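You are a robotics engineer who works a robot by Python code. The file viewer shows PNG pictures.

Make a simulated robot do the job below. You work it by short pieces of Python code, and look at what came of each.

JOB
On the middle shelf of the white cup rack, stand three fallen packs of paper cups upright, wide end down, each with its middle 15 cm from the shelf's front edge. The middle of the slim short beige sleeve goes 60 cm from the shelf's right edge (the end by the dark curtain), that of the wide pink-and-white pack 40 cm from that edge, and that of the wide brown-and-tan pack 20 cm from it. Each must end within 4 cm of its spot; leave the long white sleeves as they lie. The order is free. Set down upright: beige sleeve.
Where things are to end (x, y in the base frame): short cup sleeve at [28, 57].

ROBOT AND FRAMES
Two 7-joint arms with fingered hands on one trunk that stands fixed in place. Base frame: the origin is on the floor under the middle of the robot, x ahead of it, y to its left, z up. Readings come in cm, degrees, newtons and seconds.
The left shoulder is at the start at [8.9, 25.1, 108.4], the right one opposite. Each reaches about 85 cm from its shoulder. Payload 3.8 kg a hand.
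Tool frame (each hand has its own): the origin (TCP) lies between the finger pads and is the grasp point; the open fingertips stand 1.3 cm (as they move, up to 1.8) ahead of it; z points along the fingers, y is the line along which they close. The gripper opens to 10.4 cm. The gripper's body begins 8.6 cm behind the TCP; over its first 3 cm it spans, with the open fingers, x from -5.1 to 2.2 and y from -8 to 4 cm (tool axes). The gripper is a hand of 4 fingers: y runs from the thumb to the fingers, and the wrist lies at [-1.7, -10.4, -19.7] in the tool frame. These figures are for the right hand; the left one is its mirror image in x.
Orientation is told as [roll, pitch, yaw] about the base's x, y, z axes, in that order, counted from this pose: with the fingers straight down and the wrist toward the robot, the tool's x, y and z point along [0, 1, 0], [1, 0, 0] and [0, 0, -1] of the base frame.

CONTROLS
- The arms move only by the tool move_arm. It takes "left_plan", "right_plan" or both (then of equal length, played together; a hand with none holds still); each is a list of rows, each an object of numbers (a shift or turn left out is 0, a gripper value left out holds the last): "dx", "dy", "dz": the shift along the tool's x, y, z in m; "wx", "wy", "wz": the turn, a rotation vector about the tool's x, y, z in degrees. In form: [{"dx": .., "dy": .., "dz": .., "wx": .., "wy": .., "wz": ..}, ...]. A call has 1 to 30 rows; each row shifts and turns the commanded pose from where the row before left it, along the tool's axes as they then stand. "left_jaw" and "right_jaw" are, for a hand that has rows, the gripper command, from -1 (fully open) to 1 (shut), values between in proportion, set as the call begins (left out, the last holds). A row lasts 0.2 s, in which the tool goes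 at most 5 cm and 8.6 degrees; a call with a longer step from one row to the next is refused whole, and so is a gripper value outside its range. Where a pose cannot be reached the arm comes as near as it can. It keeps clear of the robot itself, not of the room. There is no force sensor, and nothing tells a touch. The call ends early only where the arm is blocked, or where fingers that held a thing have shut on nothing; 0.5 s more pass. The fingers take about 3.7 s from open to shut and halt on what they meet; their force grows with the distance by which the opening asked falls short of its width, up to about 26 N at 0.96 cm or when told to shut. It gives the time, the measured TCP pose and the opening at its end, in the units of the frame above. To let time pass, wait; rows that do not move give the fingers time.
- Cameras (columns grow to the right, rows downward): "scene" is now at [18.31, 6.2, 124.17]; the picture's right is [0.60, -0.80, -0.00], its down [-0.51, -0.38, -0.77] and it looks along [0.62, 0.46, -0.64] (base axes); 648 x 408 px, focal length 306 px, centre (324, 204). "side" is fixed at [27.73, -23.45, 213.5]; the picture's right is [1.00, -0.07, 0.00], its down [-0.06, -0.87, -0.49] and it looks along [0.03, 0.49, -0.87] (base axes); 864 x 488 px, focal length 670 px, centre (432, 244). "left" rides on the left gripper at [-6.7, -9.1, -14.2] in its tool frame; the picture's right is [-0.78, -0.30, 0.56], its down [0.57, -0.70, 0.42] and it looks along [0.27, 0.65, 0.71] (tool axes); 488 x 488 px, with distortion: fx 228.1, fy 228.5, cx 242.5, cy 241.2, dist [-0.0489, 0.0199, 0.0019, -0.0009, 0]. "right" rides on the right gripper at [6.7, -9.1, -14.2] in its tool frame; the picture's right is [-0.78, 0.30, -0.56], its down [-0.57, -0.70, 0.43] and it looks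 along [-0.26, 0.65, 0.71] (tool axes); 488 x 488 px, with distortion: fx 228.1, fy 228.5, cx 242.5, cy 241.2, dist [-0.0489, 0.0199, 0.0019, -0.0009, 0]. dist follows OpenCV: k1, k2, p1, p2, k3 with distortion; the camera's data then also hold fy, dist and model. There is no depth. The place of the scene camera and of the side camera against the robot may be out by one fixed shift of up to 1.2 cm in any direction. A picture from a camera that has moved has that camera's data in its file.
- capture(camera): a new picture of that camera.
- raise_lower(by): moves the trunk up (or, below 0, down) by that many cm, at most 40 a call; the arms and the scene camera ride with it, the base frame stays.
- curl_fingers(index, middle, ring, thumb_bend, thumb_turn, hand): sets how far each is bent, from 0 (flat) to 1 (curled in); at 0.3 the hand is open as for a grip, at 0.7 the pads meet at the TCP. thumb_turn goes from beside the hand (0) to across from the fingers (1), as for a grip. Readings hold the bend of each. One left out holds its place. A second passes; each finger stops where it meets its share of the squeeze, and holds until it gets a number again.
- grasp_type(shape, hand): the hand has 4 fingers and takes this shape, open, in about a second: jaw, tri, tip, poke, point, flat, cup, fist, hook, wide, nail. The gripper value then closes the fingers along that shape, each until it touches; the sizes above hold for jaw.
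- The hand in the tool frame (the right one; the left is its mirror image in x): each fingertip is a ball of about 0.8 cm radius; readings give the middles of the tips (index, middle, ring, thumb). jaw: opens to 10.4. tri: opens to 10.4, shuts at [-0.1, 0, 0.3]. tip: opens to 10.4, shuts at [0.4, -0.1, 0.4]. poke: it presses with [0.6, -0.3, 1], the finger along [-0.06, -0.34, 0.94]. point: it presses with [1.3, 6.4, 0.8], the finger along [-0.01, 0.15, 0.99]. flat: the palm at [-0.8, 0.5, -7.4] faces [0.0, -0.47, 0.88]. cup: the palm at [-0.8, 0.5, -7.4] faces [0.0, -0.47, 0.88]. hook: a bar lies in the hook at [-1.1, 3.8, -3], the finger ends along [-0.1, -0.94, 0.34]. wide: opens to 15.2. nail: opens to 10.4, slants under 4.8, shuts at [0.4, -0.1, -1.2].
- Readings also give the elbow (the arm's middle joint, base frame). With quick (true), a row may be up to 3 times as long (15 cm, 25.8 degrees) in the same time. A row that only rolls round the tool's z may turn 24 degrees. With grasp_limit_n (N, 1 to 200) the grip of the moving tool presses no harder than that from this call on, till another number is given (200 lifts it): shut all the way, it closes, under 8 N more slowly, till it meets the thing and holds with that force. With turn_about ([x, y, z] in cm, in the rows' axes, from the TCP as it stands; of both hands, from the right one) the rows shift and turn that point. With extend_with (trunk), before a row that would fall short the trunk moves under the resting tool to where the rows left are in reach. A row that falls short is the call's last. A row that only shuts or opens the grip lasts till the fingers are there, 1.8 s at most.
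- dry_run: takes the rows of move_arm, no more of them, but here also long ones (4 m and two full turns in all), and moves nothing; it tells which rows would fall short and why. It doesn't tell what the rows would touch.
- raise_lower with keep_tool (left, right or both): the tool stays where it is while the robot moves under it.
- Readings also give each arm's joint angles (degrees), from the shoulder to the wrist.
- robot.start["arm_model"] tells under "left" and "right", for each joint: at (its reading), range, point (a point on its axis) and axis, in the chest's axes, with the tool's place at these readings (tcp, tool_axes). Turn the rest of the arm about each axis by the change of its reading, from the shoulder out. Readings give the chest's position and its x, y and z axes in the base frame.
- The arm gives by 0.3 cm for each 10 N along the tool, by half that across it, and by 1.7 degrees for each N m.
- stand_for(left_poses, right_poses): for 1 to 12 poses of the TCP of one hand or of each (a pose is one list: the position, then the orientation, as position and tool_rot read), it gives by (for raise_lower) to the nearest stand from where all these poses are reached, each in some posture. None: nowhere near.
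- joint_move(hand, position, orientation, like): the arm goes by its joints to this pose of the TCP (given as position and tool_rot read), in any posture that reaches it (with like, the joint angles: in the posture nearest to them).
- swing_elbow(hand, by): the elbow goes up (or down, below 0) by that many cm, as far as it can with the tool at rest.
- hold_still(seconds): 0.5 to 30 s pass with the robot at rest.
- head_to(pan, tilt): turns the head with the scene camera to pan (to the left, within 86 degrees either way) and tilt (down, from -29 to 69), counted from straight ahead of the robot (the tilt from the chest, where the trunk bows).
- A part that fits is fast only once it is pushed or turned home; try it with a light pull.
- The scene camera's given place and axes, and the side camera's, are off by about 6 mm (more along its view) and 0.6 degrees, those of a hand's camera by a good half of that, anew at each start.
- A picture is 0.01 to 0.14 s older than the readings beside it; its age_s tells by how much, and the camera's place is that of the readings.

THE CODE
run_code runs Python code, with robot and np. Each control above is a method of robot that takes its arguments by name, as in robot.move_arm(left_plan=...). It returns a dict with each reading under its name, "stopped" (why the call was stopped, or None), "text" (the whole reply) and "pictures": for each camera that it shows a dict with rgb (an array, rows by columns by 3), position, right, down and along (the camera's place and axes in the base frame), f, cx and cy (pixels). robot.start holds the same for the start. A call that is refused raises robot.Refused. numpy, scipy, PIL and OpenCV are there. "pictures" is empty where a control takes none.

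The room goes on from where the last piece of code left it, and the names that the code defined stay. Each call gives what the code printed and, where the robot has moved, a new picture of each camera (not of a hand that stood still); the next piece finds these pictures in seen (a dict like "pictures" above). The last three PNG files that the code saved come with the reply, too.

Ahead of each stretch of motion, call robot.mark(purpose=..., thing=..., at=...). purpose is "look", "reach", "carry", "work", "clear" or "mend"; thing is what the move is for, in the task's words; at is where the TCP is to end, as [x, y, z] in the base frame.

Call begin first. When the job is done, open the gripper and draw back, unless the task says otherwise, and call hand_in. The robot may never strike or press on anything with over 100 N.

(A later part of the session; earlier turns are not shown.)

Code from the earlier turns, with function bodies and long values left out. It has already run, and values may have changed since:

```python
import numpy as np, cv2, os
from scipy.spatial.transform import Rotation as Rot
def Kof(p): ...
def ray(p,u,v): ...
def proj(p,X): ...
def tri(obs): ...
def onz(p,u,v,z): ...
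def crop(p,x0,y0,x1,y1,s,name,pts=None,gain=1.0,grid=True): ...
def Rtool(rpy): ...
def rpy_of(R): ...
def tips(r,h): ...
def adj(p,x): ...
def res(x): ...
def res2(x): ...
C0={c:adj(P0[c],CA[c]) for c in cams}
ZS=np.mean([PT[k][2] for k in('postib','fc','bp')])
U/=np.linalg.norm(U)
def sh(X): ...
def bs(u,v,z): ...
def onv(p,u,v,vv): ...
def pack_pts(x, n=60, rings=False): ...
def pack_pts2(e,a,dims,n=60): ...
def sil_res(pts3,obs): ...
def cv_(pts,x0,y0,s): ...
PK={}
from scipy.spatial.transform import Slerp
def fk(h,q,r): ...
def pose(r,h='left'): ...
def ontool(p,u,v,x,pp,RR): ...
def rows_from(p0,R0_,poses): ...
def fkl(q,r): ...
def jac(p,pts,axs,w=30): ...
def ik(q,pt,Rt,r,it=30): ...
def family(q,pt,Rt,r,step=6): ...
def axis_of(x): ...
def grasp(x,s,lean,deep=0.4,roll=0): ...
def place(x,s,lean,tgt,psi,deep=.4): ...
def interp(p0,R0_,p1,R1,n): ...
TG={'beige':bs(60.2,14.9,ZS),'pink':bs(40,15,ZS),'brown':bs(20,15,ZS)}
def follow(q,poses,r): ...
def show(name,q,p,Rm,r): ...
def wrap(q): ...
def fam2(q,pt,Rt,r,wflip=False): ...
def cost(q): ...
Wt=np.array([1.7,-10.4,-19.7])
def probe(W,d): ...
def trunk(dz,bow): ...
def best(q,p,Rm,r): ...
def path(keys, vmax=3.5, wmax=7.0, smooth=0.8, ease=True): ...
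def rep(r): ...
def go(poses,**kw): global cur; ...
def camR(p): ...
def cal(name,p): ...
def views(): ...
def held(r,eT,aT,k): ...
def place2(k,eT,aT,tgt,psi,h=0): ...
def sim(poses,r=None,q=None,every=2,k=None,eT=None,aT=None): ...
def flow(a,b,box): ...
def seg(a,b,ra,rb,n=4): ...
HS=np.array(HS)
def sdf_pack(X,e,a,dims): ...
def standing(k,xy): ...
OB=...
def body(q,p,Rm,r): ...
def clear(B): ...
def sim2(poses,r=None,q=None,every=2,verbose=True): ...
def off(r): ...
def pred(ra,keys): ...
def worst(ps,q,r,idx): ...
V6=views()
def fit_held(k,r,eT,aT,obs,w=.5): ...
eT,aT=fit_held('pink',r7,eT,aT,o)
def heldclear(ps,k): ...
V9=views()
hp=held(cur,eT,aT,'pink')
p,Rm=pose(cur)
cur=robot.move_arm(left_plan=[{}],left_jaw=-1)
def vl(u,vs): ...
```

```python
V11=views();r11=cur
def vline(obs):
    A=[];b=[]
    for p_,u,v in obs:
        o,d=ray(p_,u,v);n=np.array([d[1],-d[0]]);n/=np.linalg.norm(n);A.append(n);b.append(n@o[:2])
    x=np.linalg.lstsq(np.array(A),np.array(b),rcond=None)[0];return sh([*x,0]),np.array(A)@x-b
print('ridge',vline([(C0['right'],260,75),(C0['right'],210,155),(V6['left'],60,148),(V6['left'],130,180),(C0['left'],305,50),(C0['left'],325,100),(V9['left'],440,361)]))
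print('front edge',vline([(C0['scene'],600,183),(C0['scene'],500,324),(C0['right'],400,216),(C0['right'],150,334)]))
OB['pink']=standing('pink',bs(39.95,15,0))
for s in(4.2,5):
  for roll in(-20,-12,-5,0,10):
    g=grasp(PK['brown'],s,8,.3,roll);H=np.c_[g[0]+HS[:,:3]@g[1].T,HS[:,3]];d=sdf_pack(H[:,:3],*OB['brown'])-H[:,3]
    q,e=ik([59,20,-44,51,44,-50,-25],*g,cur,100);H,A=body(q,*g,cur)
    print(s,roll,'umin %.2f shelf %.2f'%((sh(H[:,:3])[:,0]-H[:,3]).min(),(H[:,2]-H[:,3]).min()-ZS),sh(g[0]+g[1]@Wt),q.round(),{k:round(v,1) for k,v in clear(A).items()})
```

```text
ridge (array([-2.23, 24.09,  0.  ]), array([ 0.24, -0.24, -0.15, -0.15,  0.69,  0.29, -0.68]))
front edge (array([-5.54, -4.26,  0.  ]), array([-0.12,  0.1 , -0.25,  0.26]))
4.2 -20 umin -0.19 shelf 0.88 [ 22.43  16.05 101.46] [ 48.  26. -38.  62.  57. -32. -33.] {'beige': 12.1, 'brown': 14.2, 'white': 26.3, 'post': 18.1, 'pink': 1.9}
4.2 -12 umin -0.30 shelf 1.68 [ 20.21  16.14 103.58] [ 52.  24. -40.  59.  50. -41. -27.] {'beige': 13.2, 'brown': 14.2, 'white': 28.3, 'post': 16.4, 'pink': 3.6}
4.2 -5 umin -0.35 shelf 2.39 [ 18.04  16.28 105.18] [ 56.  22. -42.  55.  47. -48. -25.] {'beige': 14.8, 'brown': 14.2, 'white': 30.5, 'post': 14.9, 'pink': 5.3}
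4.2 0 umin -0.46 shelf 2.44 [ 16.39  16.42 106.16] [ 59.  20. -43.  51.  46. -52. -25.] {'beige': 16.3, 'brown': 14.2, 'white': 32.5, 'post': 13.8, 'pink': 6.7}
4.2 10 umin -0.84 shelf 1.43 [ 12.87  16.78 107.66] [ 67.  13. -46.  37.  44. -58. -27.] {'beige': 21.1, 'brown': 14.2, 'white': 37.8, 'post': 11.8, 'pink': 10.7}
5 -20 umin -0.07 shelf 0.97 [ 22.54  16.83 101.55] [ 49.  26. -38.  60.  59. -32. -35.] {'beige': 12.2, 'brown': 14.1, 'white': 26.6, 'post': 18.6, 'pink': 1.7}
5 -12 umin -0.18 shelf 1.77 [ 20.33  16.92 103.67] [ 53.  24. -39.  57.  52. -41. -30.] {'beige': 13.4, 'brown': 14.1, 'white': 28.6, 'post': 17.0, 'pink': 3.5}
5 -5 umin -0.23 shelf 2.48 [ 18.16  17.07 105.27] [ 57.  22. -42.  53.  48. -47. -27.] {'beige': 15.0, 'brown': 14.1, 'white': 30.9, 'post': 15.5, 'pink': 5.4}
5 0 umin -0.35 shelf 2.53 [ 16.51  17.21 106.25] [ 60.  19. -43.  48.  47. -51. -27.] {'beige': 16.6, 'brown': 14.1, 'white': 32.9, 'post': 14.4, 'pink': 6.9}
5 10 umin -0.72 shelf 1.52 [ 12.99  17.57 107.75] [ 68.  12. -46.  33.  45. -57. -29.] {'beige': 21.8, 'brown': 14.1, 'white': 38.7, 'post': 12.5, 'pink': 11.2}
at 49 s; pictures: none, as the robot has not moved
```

```python
gW=grasp(PK['brown'],4.8,8,.3,0)
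p,Rm=pose(cur);zh=Rm[:,2]*[1,1,0];zh/=np.linalg.norm(zh)
sl=Slerp([0,1],Rot.from_matrix([Rm,gW[1]]))
keys=[(p,Rm),(p-zh*2+[0,0,5],Rm),(p-zh*1.5+[0,0,12],sl(.03).as_matrix()),(bs(28,15,106.5),sl(.15).as_matrix()),(bs(15,18,103),sl(.45).as_matrix()),(gW[0]+[0,0,12]+U*.6,gW[1]),(gW[0]+[0,0,7.5]+U*.3,gW[1])]
ps=path(keys,wmax=7.3);qe=sim2(ps,every=2)
worst(ps+[gW],np.array(cur['left_joint angles']),cur,[8,12,16,20,len(ps)-1,len(ps)])
print(len(ps),robot.dry_run(left_plan=rows_from(*pose(cur),ps+[gW]))['text'])
crop(V11['scene'],340,150,460,270,8,'b.png',gain=1.6,pts=pack_pts(PK['brown']),grid=False)
```

```text
0 [-21.   2.  29. 122.  39. -19.  61.] tcp [40. 15. 95.] elb [ 64. -31.  93.] wr [54. -3. 96.] H {'pink': 0.4} A {}
2 [-20.   2.  35. 131.  38. -29.  64.] tcp [ 41.  14. 100.] elb [ 64. -31.  93.] wr [ 55.  -3. 101.] H {'beige': 5.4, 'pink': 1.3} A {}
4 [-15.   5.  37. 138.  34. -42.  69.] tcp [ 40.  14. 106.] elb [ 63. -27.  93.] wr [ 55.  -2. 107.] H {'pink': 3.2} A {}
6 [ -7.   7.  28. 137.  26. -47.  66.] tcp [ 34.  15. 106.] elb [ 60. -23.  92.] wr [ 50.  -1. 108.] H {'pink': 4.7} A {}
8 [  1.  10.  19. 131.  20. -49.  62.] tcp [ 27.  15. 106.] elb [ 58. -19.  92.] wr [ 44.   1. 109.] H {'pink': 5.9} A {}
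10 [  8.  17.  11. 123.  22. -50.  56.] tcp [ 23.  16. 105.] elb [ 58. -14.  93.] wr [ 41.   4. 110.] H {} A {}
12 [ 17.  24.   2. 114.  25. -50.  48.] tcp [ 18.  17. 104.] elb [57. -8. 96.] wr [ 37.   7. 111.] H {} A {'pink': 7.2}
14 [ 27.  30.  -8. 105.  31. -51.  39.] tcp [ 14.  18. 103.] elb [56. -4. 99.] wr [ 33.  10. 112.] H {} A {'pink': 6.2}
16 [ 35.  34. -16.  98.  38. -54.  27.] tcp [ 13.  19. 102.] elb [ 55.  -1. 102.] wr [ 31.  13. 114.] H {} A {'pink': 6.3}
18 [ 45.  34. -24.  90.  43. -57.  15.] tcp [ 11.  20. 101.] elb [ 52.   2. 105.] wr [ 28.  14. 115.] H {'umin': 5.3} A {'pink': 6.8}
20 [ 53.  32. -31.  81.  47. -61.   2.] tcp [ 10.  21. 100.] elb [ 49.   3. 107.] wr [ 24.  16. 117.] H {'umin': 3.3} A {'pink': 7.6}
22 [ 61.  28. -38.  71.  48. -65. -11.] tcp [ 8. 21. 99.] elb [ 46.   3. 110.] wr [ 20.  17. 118.] H {'umin': 1.5} A {}
24 [ 65.  24. -42.  62.  48. -64. -20.] tcp [ 7. 22. 97.] elb [ 43.   3. 111.] wr [ 17.  17. 116.] H {'brown': 5.9, 'umin': 0.2} A {}
26 [ 64.  23. -43.  59.  47. -61. -21.] tcp [ 7. 22. 94.] elb [ 43.   2. 110.] wr [ 17.  17. 114.] H {'brown': 3.9, 'umin': -0.1} A {}
min H {'beige': 5.4, 'brown': 3.9, 'white': 20.5, 'post': 10.4, 'pink': 0.4, 'shelf': 7.8, 'umin': -0.1, 'top': 20.0} A {'beige': 8.1, 'brown': 20.9, 'white': 20.7, 'post': 14.5, 'pink': 6.1}
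8 {'beige': 10.1, 'brown': 39.9, 'white': 19.5, 'post': 18.9, 'pink': 11.0}
12 {'beige': 6.3, 'brown': 32.6, 'white': 17.0, 'post': 19.5, 'pink': 7.2}
16 {'beige': 5.3, 'brown': 29.1, 'white': 19.7, 'post': 18.4, 'pink': 5.9}
20 {'beige': 8.1, 'brown': 26.9, 'white': 25.5, 'post': 15.7, 'pink': 6.8}
26 {'beige': 14.6, 'brown': 20.9, 'white': 32.4, 'post': 11.7, 'pink': 8.5}
27 {'beige': 15.6, 'brown': 14.1, 'white': 32.7, 'post': 11.9, 'pink': 6.8}
27 every row is in reach
left fingertips at the last pose, as now bent (base frame): [[75.3, 19.8, 86.4], [76.7, 21.6, 86.9], [78.1, 23.3, 87.8], [66.4, 27.8, 86.8]]
at 49 s; pictures: scene, side, b.png
```

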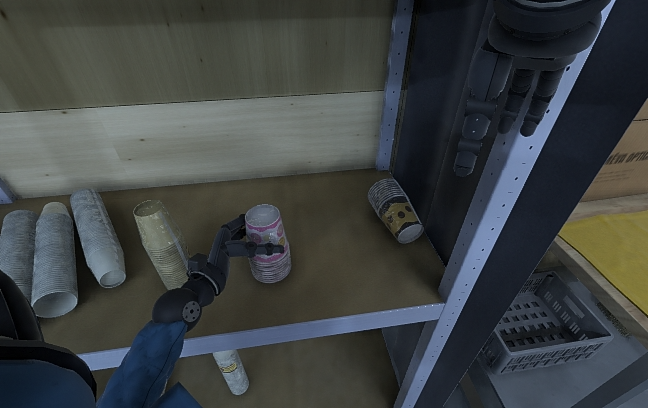

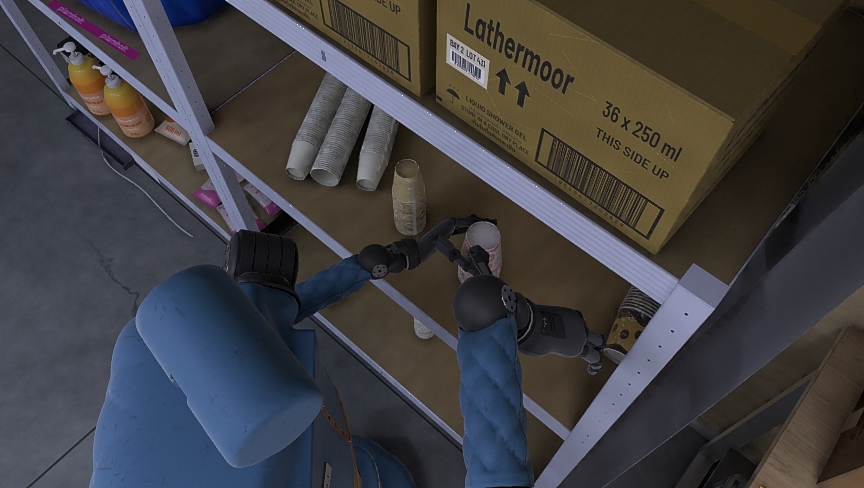

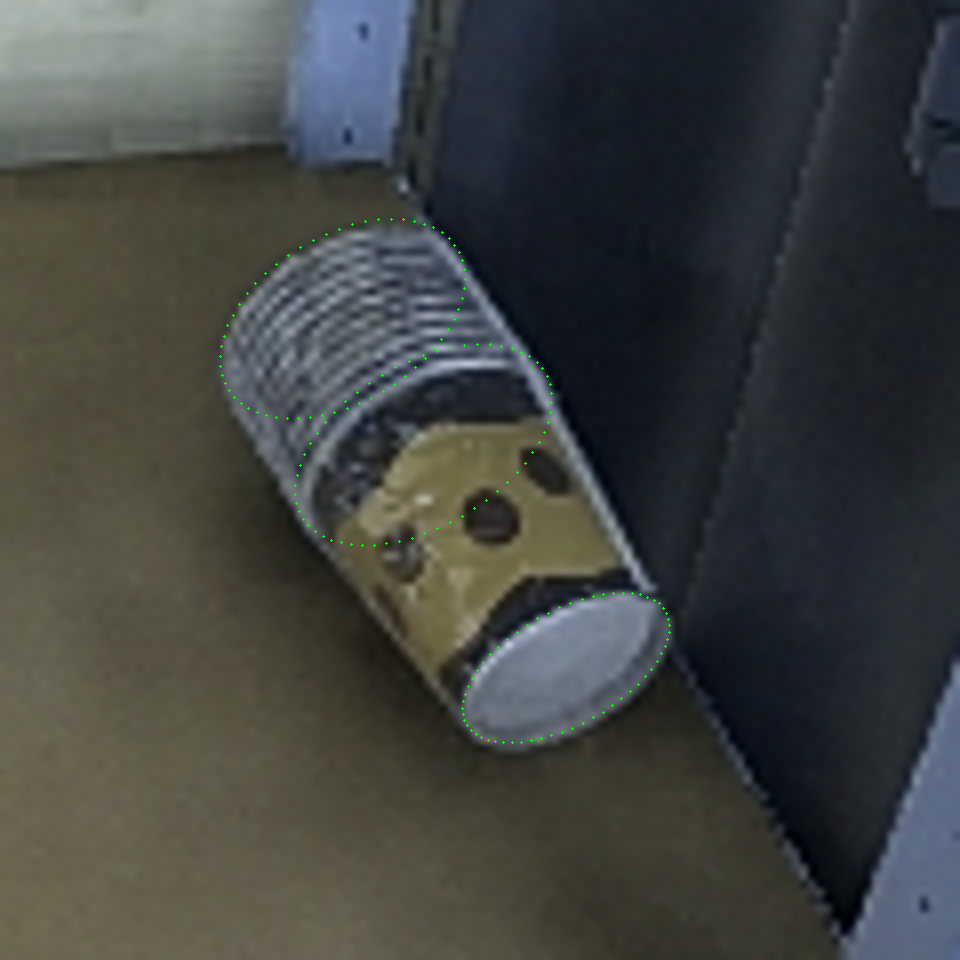

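```python
robot.mark(purpose='reach',thing='brown-and-tan pack',at=gW[0].round(1).tolist())
go(ps)
```

```text
t 54.9 stop None pos [71.04, 24.46, 94.39] sh [ 6.9  21.97 94.39] rot [14.6, -0.1, -36.6] w 10.31
  q [65.0, 25.6, -47.4, 61.2, 49.8, -60.4, -18.6] elb [ 43.57   3.11 110.8 ] bend [0.31, 0.3, 0.3, 0.3, 0.98] tips [[-1.21, 5.74, 0.27], [1.14, 5.83, 0.45], [3.53, 6.05, 0.07], [-0.03, -5.95, 0.11]] chest [3.22, 0.09, 123.45]
at 55 s; pictures: scene, left, side
```

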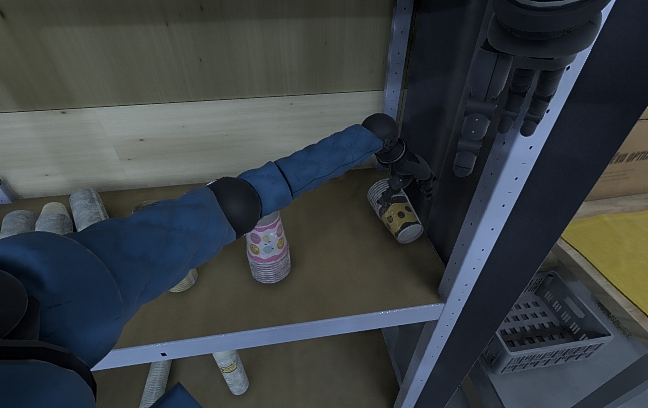

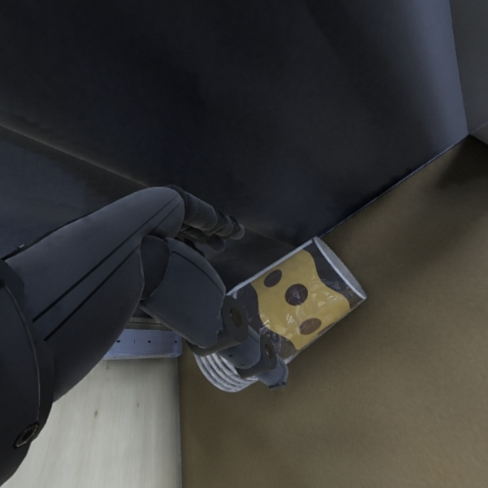

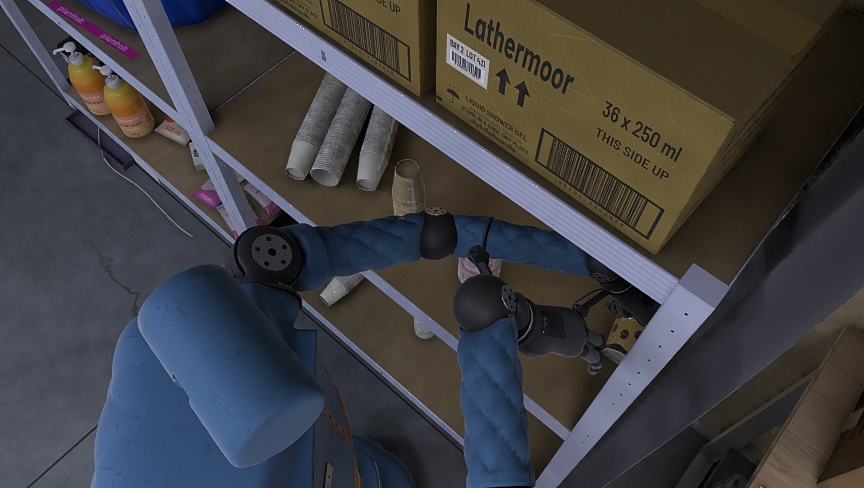

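```python
V12=views();r12=cur
crop(V12['left'],170,180,400,420,4,'a.png',gain=1.7,pts=np.vstack([pack_pts(PK['brown']),tips(cur,'left')]),grid=False)
print('ridge',vline([(C0['right'],260,75),(C0['right'],210,155),(V6['left'],60,148),(V6['left'],130,180),(V12['left'],0,124),(V12['left'],140,184)]),sh(gW[0]))
```

```text
ridge (array([-2.09, 23.69,  0.  ]), array([ 0.39, -0.1 ,  0.15,  0.14, -0.34, -0.22])) [ 6.68 21.79 86.72]
at 55 s; pictures: a.png
```

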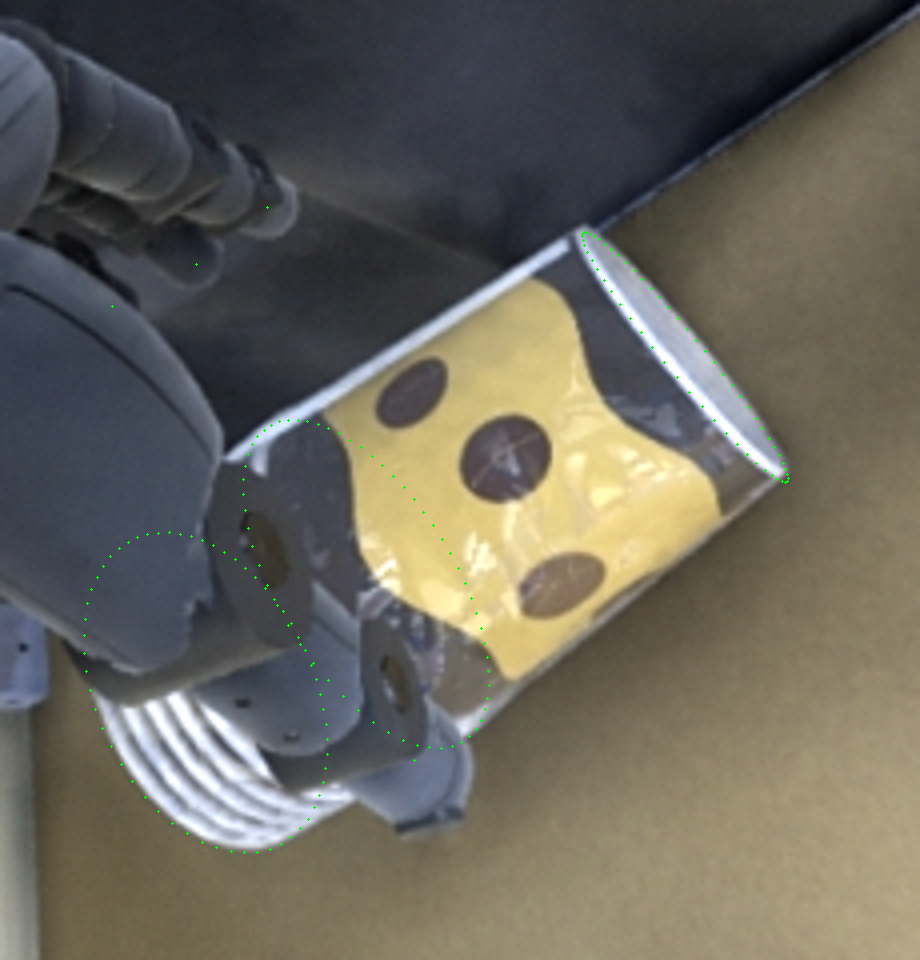

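```python
go(path([pose(cur),(gW[0]+[0,0,-.05],gW[1])],vmax=2.0))
if not cur['stopped']:
    cur=robot.move_arm(left_plan=[{}],left_jaw=1,grasp_limit_n=15);rep(cur)
```

```text
t 57.4 stop None pos [71.17, 24.13, 86.64] sh [ 6.58 21.83 86.64] rot [14.5, -0.1, -36.6] w 10.31
  q [60.4, 21.7, -47.8, 52.1, 48.6, -50.6, -22.9] elb [ 42.28   1.12 108.24] bend [0.31, 0.3, 0.3, 0.3, 0.98] tips [[-1.21, 5.74, 0.27], [1.14, 5.83, 0.45], [3.53, 6.05, 0.07], [-0.03, -5.95, 0.11]] chest [3.22, 0.08, 123.45]
t 59.5 stop None pos [71.07, 23.98, 86.72] sh [ 6.54 21.65 86.72] rot [14.5, 0.0, -36.6] w 8.61
  q [60.4, 21.7, -47.9, 52.3, 48.5, -50.7, -22.7] elb [ 42.28   1.12 108.24] bend [0.39, 0.42, 0.4, 0.37, 0.98] tips [[-1.11, 4.56, 0.62], [1.09, 4.49, 0.36], [3.46, 4.72, -0.07], [-0.13, -4.72, 0.41]] chest [3.23, 0.09, 123.44]
at 60 s; pictures: scene, left, side
```

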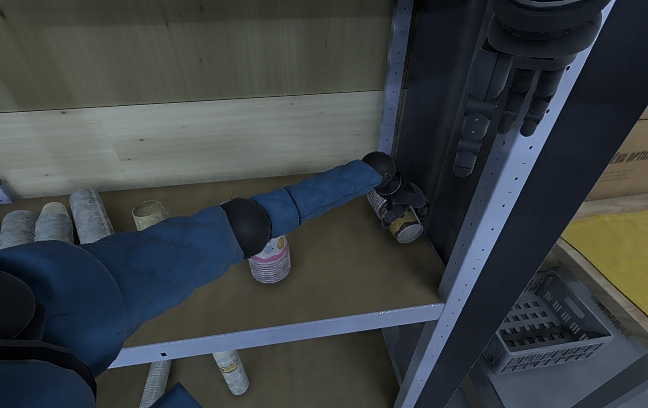

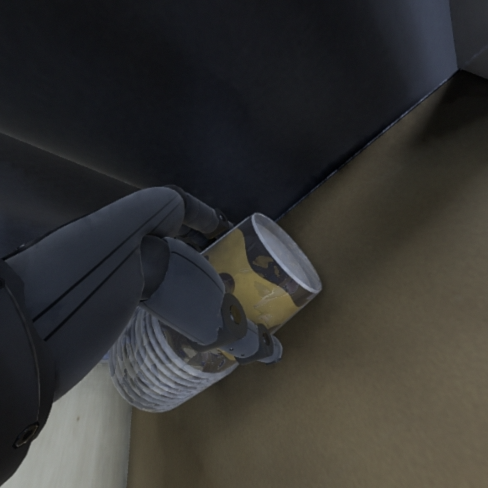

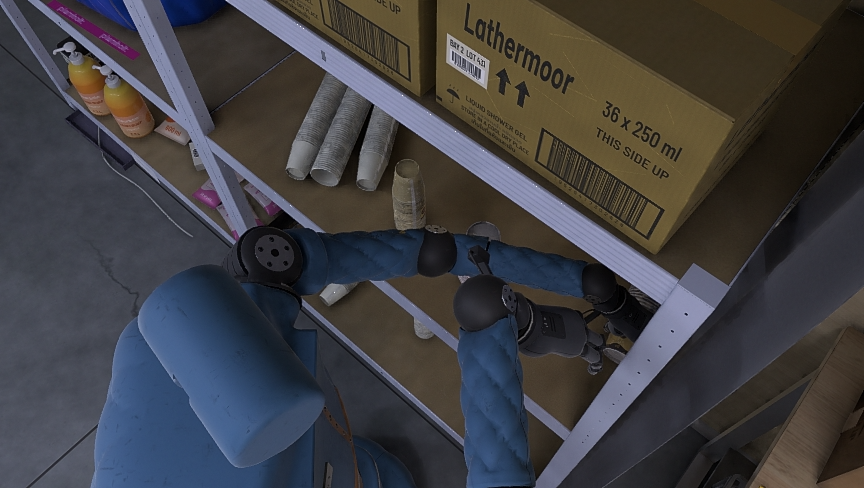

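```python
V13=views();r13=cur
p,Rm=pose(cur);eT=(PK['brown'][:3]-p)@Rm;aT=axis_of(PK['brown'])@Rm;print(eT,aT)
OB.pop('brown',None)
crop(V13['left'],90,180,340,430,4,'a.png',gain=1.8,pts=held(cur,eT,aT,'brown'),grid=False)
for psi in(-30,-22,-15):
    hov=place2('brown',eT,aT,TG['brown'],psi,5.5);pl=place2('brown',eT,aT,TG['brown'],psi,0)
    sl=Slerp([0,1],Rot.from_matrix([Rm,hov[1]]))
    ps=path([(p,Rm),(p+[0,0,6]+U*1.0,Rm),(bs(11,16,100),sl(.48).as_matrix()),hov,pl],vmax=2.5);print(psi);sim2(ps,every=4);heldclear(ps,'brown')
    print(len(ps),robot.dry_run(left_plan=rows_from(p,Rm,ps[1:]+[(pl[0]-pl[1][:,2]*3+[0,0,13],pl[1])]))['text'].split('\n')[0])
```

```text
[-4.6  -0.1  -0.93] [ 0.99 -0.    0.14]
-30
0 [ 61.  22. -48.  52.  49. -51. -23.] tcp [ 7. 22. 87.] elb [ 42.   1. 108.] wr [ 16.  17. 107.] H {'shelf': 2.9, 'umin': -0.5} A {'pink': 6.7}
4 [ 59.  29. -44.  68.  50. -58. -11.] tcp [ 8. 21. 94.] elb [ 46.   3. 109.] wr [ 19.  17. 112.] H {'umin': 1.2} A {'pink': 7.1}
8 [ 46.  35. -33.  86.  46. -52.  15.] tcp [10. 18. 97.] elb [ 52.   2. 105.] wr [ 26.  14. 112.] H {'umin': 3.3} A {'beige': 8.0, 'pink': 5.5}
12 [ 31.  34. -19. 101.  33. -47.  42.] tcp [ 11.  16. 100.] elb [ 56.  -2. 100.] wr [ 30.  10. 110.] H {} A {'pink': 5.4}
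16 [ 14.  23.  -4. 110.  20. -40.  59.] tcp [ 15.  16. 100.] elb [ 57. -10.  95.] wr [ 34.   6. 106.] H {'pink': 5.4} A {'pink': 5.3}
20 [  5.   4.   8. 115.  10. -34.  71.] tcp [ 18.  15. 100.] elb [ 53. -20.  91.] wr [ 36.   2. 102.] H {'pink': 5.3} A {'pink': 6.8}
24 [  1.  -3.  11. 109.   9. -21.  74.] tcp [20. 15. 95.] elb [ 53. -25.  91.] wr [36.  0. 96.] H {'pink': 5.1} A {'pink': 7.6}
25 [  1.  -3.  11. 108.   9. -21.  74.] tcp [20. 15. 94.] elb [ 53. -25.  91.] wr [36.  0. 95.] H {'pink': 5.1} A {'pink': 7.6}
min H {'beige': 20.2, 'white': 33.8, 'post': 10.1, 'pink': 5.0, 'shelf': 2.9, 'umin': -0.5, 'top': 25.3} A {'beige': 7.9, 'white': 20.2, 'post': 14.1, 'pink': 5.1}
held {'beige': 31.9, 'white': 45.5, 'post': 8.7, 'pink': 10.7, 'shelf': -0.0, 'umin': 2.6} [0.6, 2.1, 4.3, 6.0, 6.7, 6.8, 6.8, 6.7, 6.7, 6.6, 6.7, 6.7, 6.6, 6.1, 5.6, 5.2, 5.0, 4.8, 4.7, 4.8, 5.0, 5.0, 4.0, 1.9, 0.4, -0.0]
26 every row is in reach
-22
0 [ 61.  22. -48.  52.  49. -51. -23.] tcp [ 7. 22. 87.] elb [ 42.   1. 108.] wr [ 16.  17. 107.] H {'shelf': 2.9, 'umin': -0.5} A {'pink': 6.7}
4 [ 59.  29. -43.  69.  49. -57. -10.] tcp [ 8. 21. 94.] elb [ 46.   3. 108.] wr [ 20.  16. 112.] H {'umin': 1.2} A {'pink': 7.0}
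8 [ 45.  35. -32.  89.  41. -51.  19.] tcp [10. 18. 97.] elb [ 52.   2. 104.] wr [ 26.  13. 112.] H {'umin': 3.4} A {'pink': 5.4}
12 [ 28.  31. -18. 104.  24. -47.  46.] tcp [ 11.  16. 100.] elb [55. -3. 99.] wr [ 30.   8. 110.] H {} A {'pink': 5.8}
16 [ 13.  17.  -3. 111.   8. -41.  64.] tcp [ 15.  16. 100.] elb [ 55. -12.  93.] wr [ 33.   4. 105.] H {} A {'pink': 7.0}
20 [  5.  -4.   8. 116.  -4. -33.  75.] tcp [ 18.  15. 100.] elb [ 50. -23.  91.] wr [ 34.  -0. 102.] H {} A {}
24 [  2. -13.  13. 109.  -7. -20.  80.] tcp [20. 15. 95.] elb [ 48. -28.  92.] wr [34. -2. 96.] H {'pink': 5.7} A {}
25 [  2. -13.  13. 108.  -7. -19.  80.] tcp [20. 15. 94.] elb [ 48. -28.  92.] wr [34. -2. 95.] H {'pink': 5.6} A {}
min H {'beige': 22.2, 'white': 36.6, 'post': 10.1, 'pink': 5.6, 'shelf': 2.9, 'umin': -0.5, 'top': 25.4} A {'beige': 8.0, 'white': 20.7, 'post': 14.1, 'pink': 5.3}
held {'beige': 31.8, 'white': 45.4, 'post': 8.6, 'pink': 10.6, 'shelf': -0.0, 'umin': 2.6} [0.6, 2.2, 4.5, 6.1, 6.8, 6.9, 6.9, 6.8, 6.8, 6.7, 6.8, 6.8, 6.6, 6.2, 5.7, 5.3, 5.0, 4.8, 4.7, 4.8, 5.0, 5.1, 4.2, 2.0, 0.4, -0.0]
26 every row is in reach
-15
0 [ 61.  22. -48.  52.  49. -51. -23.] tcp [ 7. 22. 87.] elb [ 42.   1. 108.] wr [ 16.  17. 107.] H {'shelf': 2.9, 'umin': -0.5} A {'pink': 6.7}
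4 [ 59.  29. -44.  69.  48. -57. -10.] tcp [ 8. 21. 94.] elb [ 46.   3. 108.] wr [ 20.  16. 112.] H {'umin': 1.1} A {'pink': 7.0}
8 [ 45.  35. -33.  89.  38. -51.  20.] tcp [ 9. 19. 97.] elb [ 52.   2. 104.] wr [ 25.  13. 111.] H {'umin': 3.3} A {'pink': 5.3}
12 [ 29.  30. -19. 104.  19. -48.  47.] tcp [ 11.  16. 100.] elb [55. -3. 99.] wr [ 29.   8. 110.] H {} A {'pink': 6.2}
16 [ 14.  15.  -5. 112.   1. -42.  64.] tcp [ 14.  16. 100.] elb [ 54. -13.  93.] wr [ 32.   3. 105.] H {} A {}
20 [  6.  -7.   7. 115. -14. -33.  77.] tcp [ 18.  15. 100.] elb [ 49. -24.  91.] wr [ 32.  -1. 102.] H {} A {}
24 [  4. -22.  16. 111. -22. -20.  85.] tcp [20. 15. 96.] elb [ 44. -30.  93.] wr [32. -4. 97.] H {} A {}
26 [  3. -22.  17. 107. -22. -16.  86.] tcp [20. 15. 94.] elb [ 44. -31.  93.] wr [32. -4. 95.] H {'pink': 5.8} A {}
min H {'beige': 23.8, 'white': 38.9, 'post': 10.1, 'pink': 5.8, 'shelf': 2.9, 'umin': -0.5, 'top': 25.5} A {'beige': 8.2, 'white': 21.0, 'post': 14.1, 'pink': 5.3}
held {'beige': 31.7, 'white': 45.4, 'post': 8.6, 'pink': 10.6, 'shelf': -0.0, 'umin': 2.6} [0.6, 2.1, 4.4, 6.0, 6.7, 7.0, 7.0, 6.9, 6.9, 6.9, 6.9, 6.9, 6.9, 6.5, 6.0, 5.5, 5.2, 4.9, 4.8, 4.7, 4.8, 5.0, 5.1, 4.1, 2.0, 0.4, -0.0]
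27 every row is in reach
at 60 s; pictures: scene, side, a.png
```

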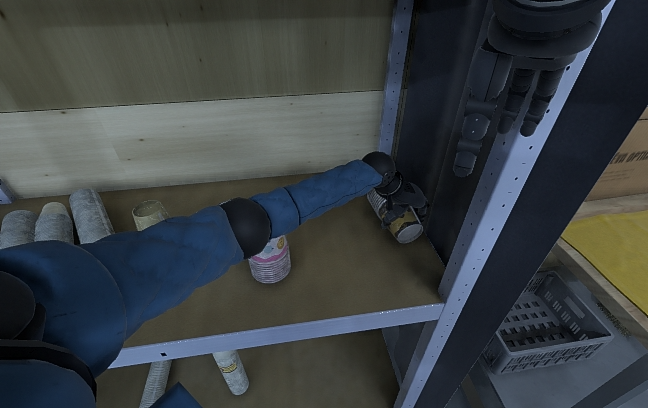

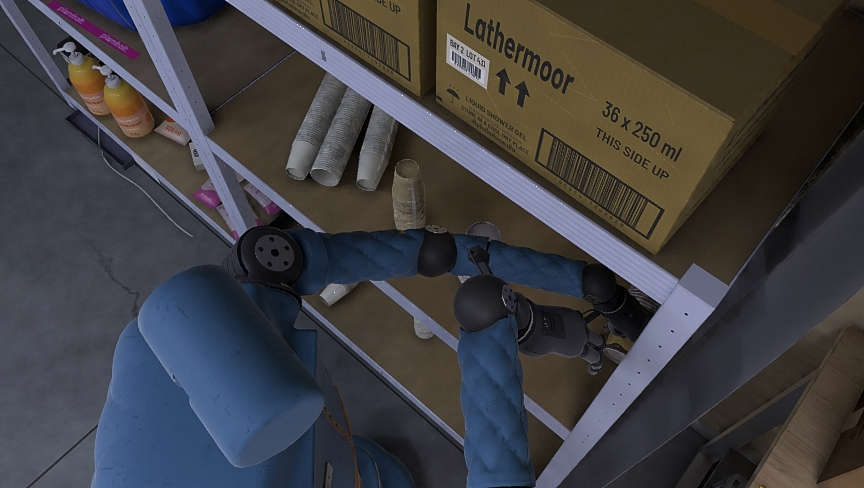

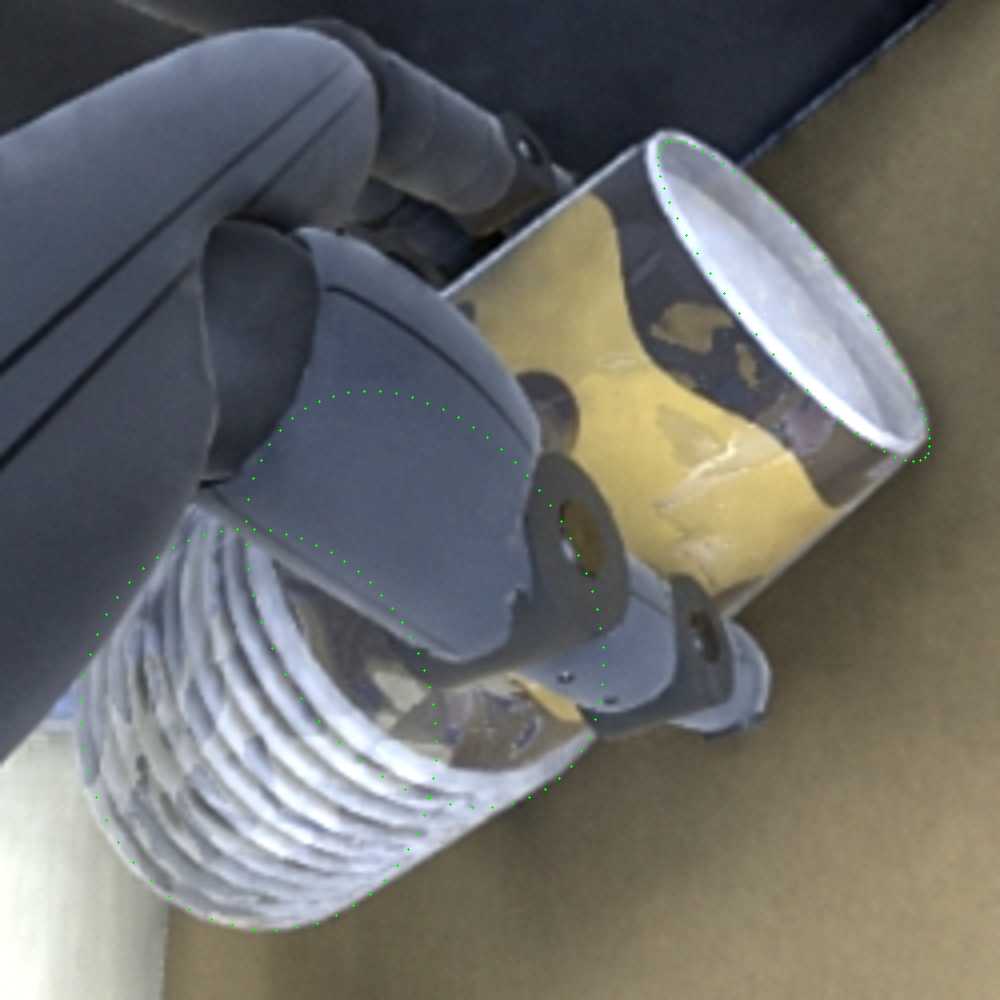

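```python
psi=-29
hov=place2('brown',eT,aT,TG['brown'],psi,5.5);pl=place2('brown',eT,aT,TG['brown'],psi,2.5)
sl=Slerp([0,1],Rot.from_matrix([Rm,hov[1]]))
ps=path([(p,Rm),(p+[0,0,6]+U*1.0,Rm),(bs(11,16,100),sl(.48).as_matrix()),hov,pl],vmax=2.5)
robot.mark(purpose='carry',thing='brown-and-tan pack',at=place2('brown',eT,aT,TG['brown'],psi,0)[0].round(1).tolist())
go(ps)
```

```text
t 65.0 stop None pos [57.04, 28.8, 96.87] sh [19.87 15.15 96.87] rot [-82.0, -0.3, 61.3] w 8.52
  q [0.4, 0.2, 6.9, 112.3, -3.9, -25.0, 89.2] elb [ 53.82 -23.49  91.42] bend [0.37, 0.43, 0.41, 0.37, 0.99] tips [[-1.08, 4.63, 0.71], [1.14, 4.32, 0.37], [3.3, 4.48, 0.06], [-0.03, -4.91, 0.4]] chest [2.95, 0.09, 123.58]
at 65 s; pictures: scene, left, side
```

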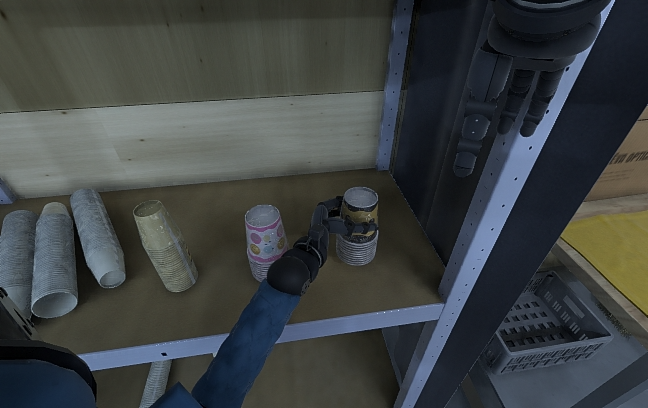

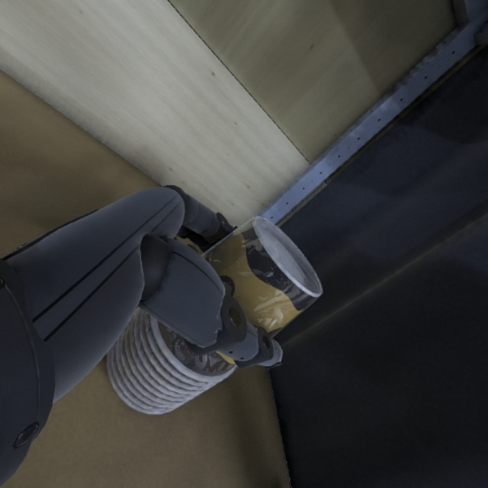

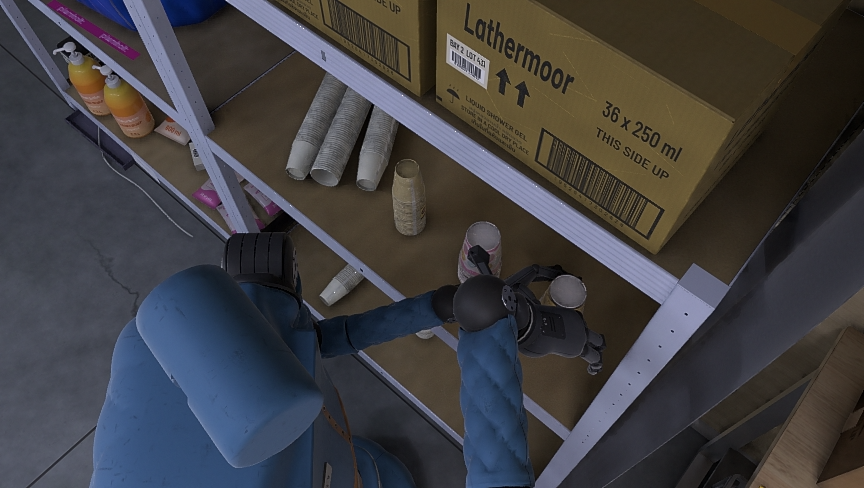

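```python
V14=views();hp=held(cur,eT,aT,'brown')
crop(V14['left'],90,180,340,430,4,'a.png',gain=1.6,pts=hp,grid=False)
crop(V14['scene'],230,170,400,295,7,'b.png',gain=1.6,pts=np.vstack([hp,pack_pts2(*OB['pink'])]),grid=False)
print(pose(cur)[1]@aT,sh(hp.reshape(3,-1,3).mean(1)))
```

```text
[ 0.  0. -1.] [[ 20.11  14.95 101.55]
 [ 20.11  14.96  91.76]
 [ 20.1   14.97  85.39]]
at 65 s; pictures: a.png, b.png
```

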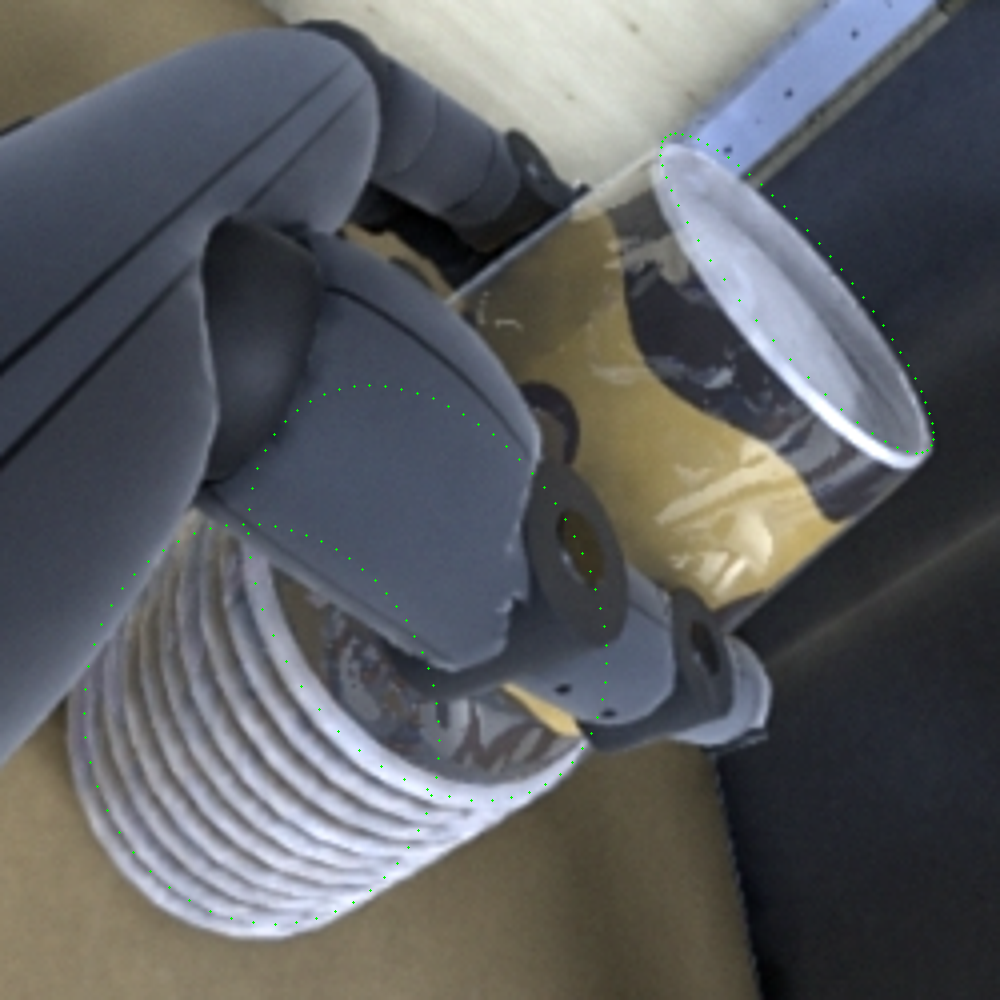

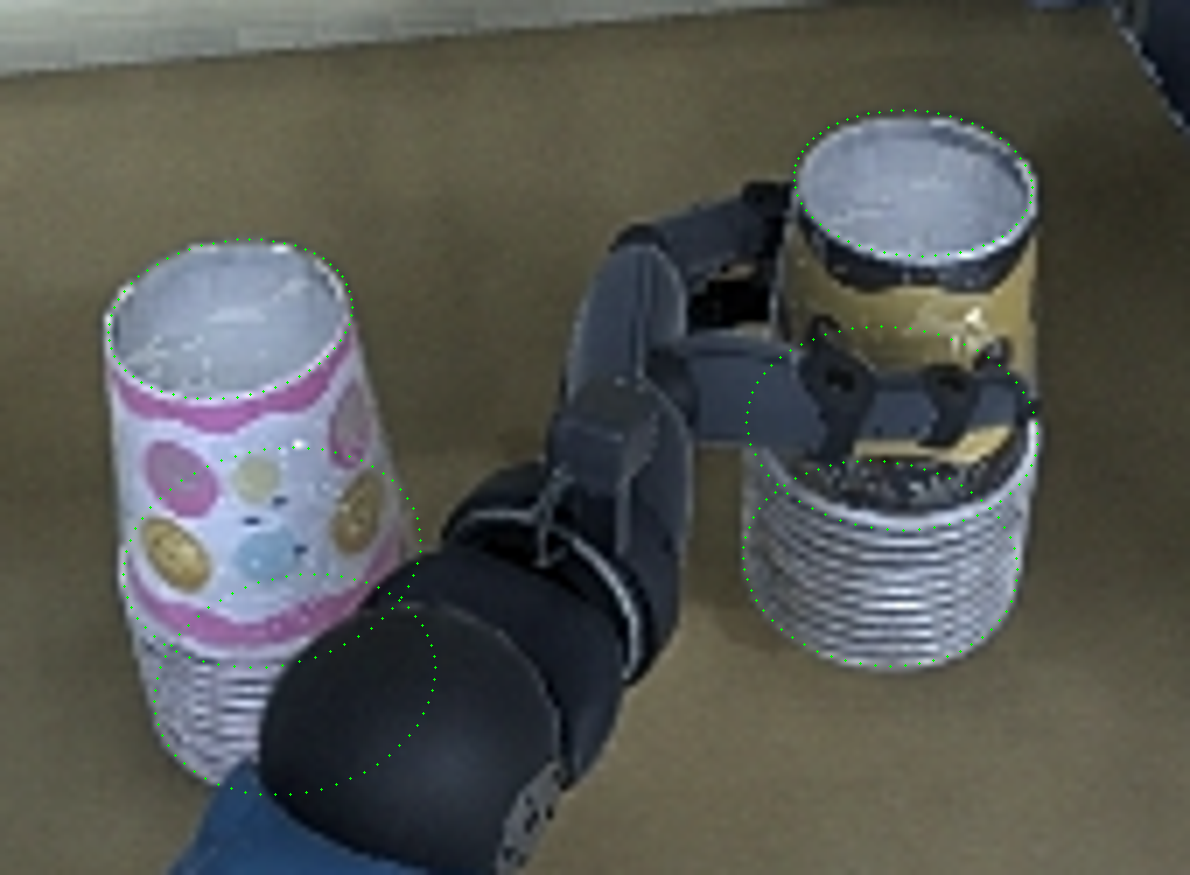

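```python
p,Rm=pose(cur)
go([(p-[0,0,d],Rm) for d in(0.8,1.5,2.0,2.35,2.6)])
```

```text
t 66.5 stop None pos [57.06, 28.58, 94.48] sh [19.7  15.01 94.48] rot [-82.1, -0.3, 61.3] w 8.51
  q [-0.2, -0.3, 7.2, 108.3, -3.9, -20.2, 88.9] elb [ 54.17 -24.01  91.24] bend [0.37, 0.43, 0.41, 0.37, 0.98] tips [[-1.08, 4.63, 0.71], [1.14, 4.32, 0.37], [3.3, 4.48, 0.06], [-0.1, -4.91, 0.33]] chest [3.04, 0.01, 123.7]
at 67 s; pictures: scene, left, side
```

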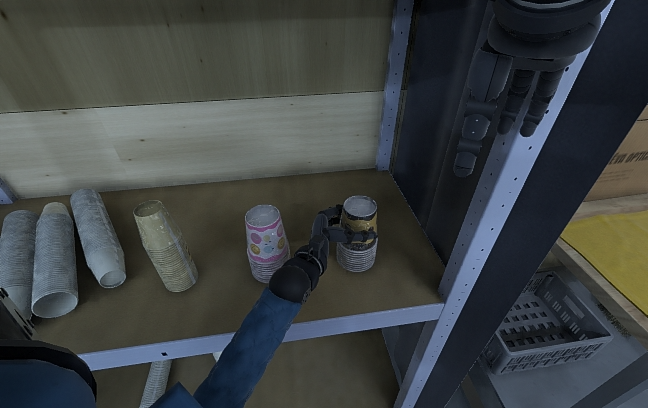

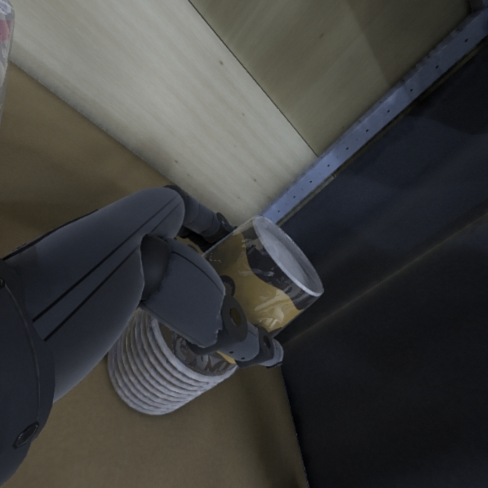

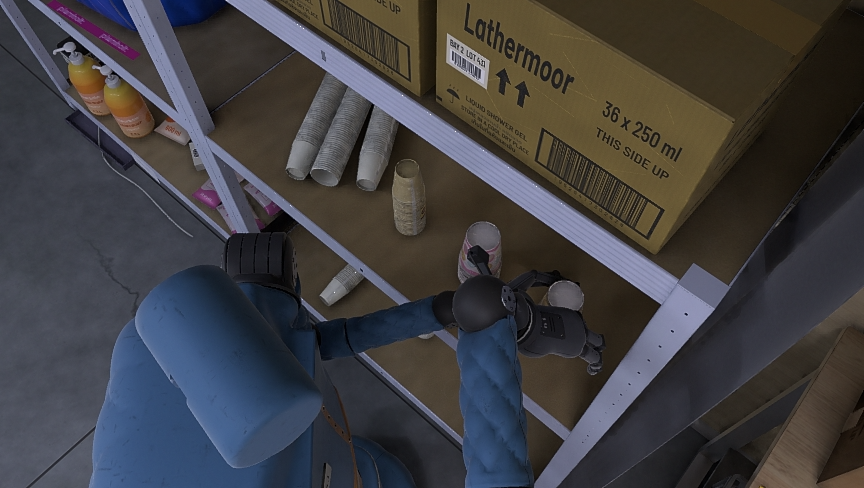

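```python
p,Rm=pose(cur);zh=Rm[:,2]*[1,1,0];zh/=np.linalg.norm(zh)
endp=bs(27,13,116)
robot.mark(purpose='clear',thing='brown-and-tan pack',at=endp.round(1).tolist())
OB['brown']=standing('brown',held(cur,eT,aT,'brown').mean(0))
cur=robot.move_arm(left_plan=[{}],left_jaw=-1);rep(cur)
p,Rm=pose(cur)
ps=path([(p,Rm),(p-zh*2+[0,0,5],Rm),(p-zh*3.5+[0,0,12],Rm),(endp,Rm)]);sim2(ps,every=1)
print(robot.dry_run(left_plan=rows_from(p,Rm,ps))['text'])
```

```text
t 68.0 stop None pos [57.11, 28.7, 94.17] sh [19.75 15.13 94.17] rot [-81.8, 0.1, 61.3] w 9.83
  q [-0.2, -0.3, 7.2, 108.3, -3.8, -20.5, 89.0] elb [ 54.17 -24.01  91.24] bend [0.31, 0.3, 0.3, 0.2, 0.97] tips [[-1.25, 5.94, 0.29], [1.1, 6.0, 0.42], [3.53, 5.92, 0.13], [0.01, -6.12, 0.09]] chest [3.09, 0.04, 123.69]
0 [ -0.   0.   7. 108.  -3. -21.  89.] tcp [20. 15. 95.] elb [ 54. -24.  91.] wr [36. -0. 96.] H {'pink': 5.1, 'brown': 0.5} A {}
1 [ -1.   1.   7. 112.  -3. -24.  89.] tcp [21. 15. 96.] elb [ 55. -24.  91.] wr [37. -1. 97.] H {'pink': 4.7, 'brown': 0.9} A {}
2 [ -1.   2.   8. 118.  -2. -30.  90.] tcp [21. 15. 99.] elb [ 55. -23.  91.] wr [ 37.  -1. 100.] H {'pink': 4.2, 'brown': 1.7} A {}
3 [ -0.   4.   8. 123.  -0. -36.  90.] tcp [ 22.  14. 102.] elb [ 56. -22.  91.] wr [ 38.  -1. 103.] H {'pink': 3.8, 'brown': 2.4} A {}
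4 [  1.   5.   9. 128.   1. -42.  90.] tcp [ 23.  14. 105.] elb [ 56. -21.  91.] wr [ 39.  -1. 106.] H {'pink': 4.6, 'brown': 3.7} A {}
5 [  3.   7.  10. 132.   2. -49.  90.] tcp [ 24.  14. 108.] elb [ 56. -20.  92.] wr [ 40.  -2. 109.] H {} A {}
6 [  5.   9.  11. 137.   4. -55.  91.] tcp [ 25.  14. 111.] elb [ 56. -18.  92.] wr [ 41.  -2. 112.] H {} A {}
7 [  7.  11.  13. 140.   7. -62.  91.] tcp [ 26.  13. 114.] elb [ 55. -17.  92.] wr [ 42.  -2. 115.] H {} A {}
8 [  9.  12.  14. 142.   8. -66.  91.] tcp [ 27.  13. 116.] elb [ 55. -15.  93.] wr [ 43.  -2. 117.] H {} A {}
9 [ 10.  12.  14. 143.   8. -67.  92.] tcp [ 27.  13. 116.] elb [ 55. -15.  93.] wr [ 43.  -3. 117.] H {} A {}
min H {'beige': 20.0, 'white': 34.1, 'post': 14.1, 'pink': 3.8, 'brown': 0.5, 'shelf': 7.5, 'umin': 17.3, 'top': 15.2} A {'beige': 19.0, 'white': 28.8, 'post': 26.9, 'pink': 8.1, 'brown': 14.3}
every row is in reach
left fingertips at the last pose, as now bent (base frame): [[53.6, 37.4, 117.1], [53.4, 37.6, 114.8], [52.9, 37.9, 112.5], [47.5, 27.0, 115.9]]
at 68 s; pictures: scene, left, side
```

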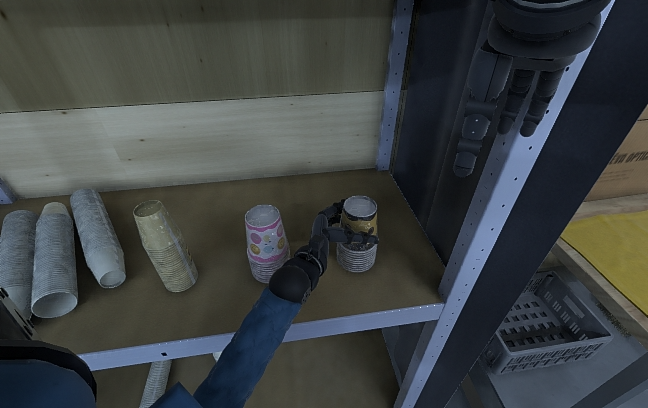

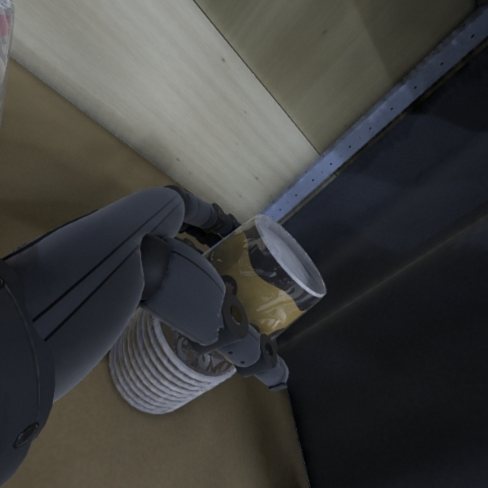

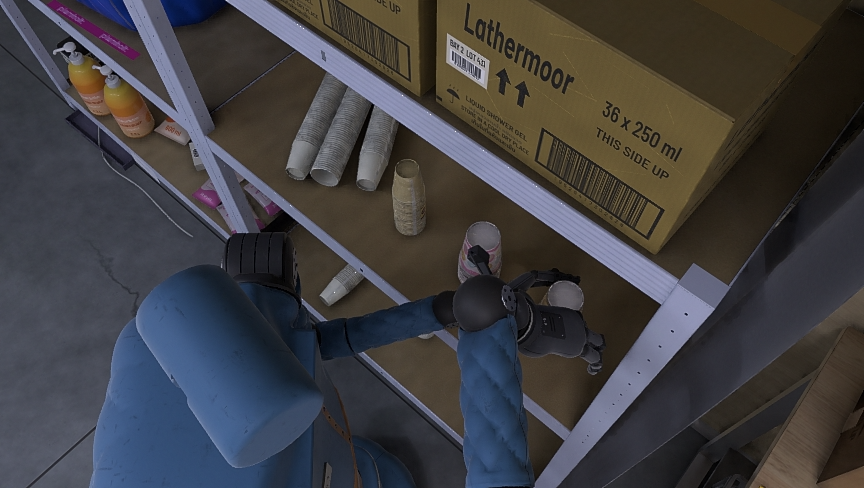

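```python
endp=bs(23.5,12.5,116)
robot.mark(purpose='clear',thing='brown-and-tan pack',at=endp.round(1).tolist())
go(path([(p,Rm),(p-zh*2+[0,0,5],Rm),(p-zh*3+[0,0,12],Rm),(endp,Rm)]))
```

```text
t 70.3 stop None pos [52.68, 29.64, 115.98] sh [ 23.55  12.66 115.98] rot [-81.8, 0.1, 61.3] w 9.56
  q [13.0, 16.5, 4.0, 140.6, 0.0, -67.8, 100.8] elb [ 55.61 -12.59  93.81] bend [0.31, 0.3, 0.3, 0.22, 0.97] tips [[-1.25, 5.94, 0.29], [1.1, 6.0, 0.42], [3.53, 5.92, 0.13], [-0.04, -5.99, 0.0]] chest [2.87, 0.15, 123.61]
at 71 s; pictures: scene, left, side
```

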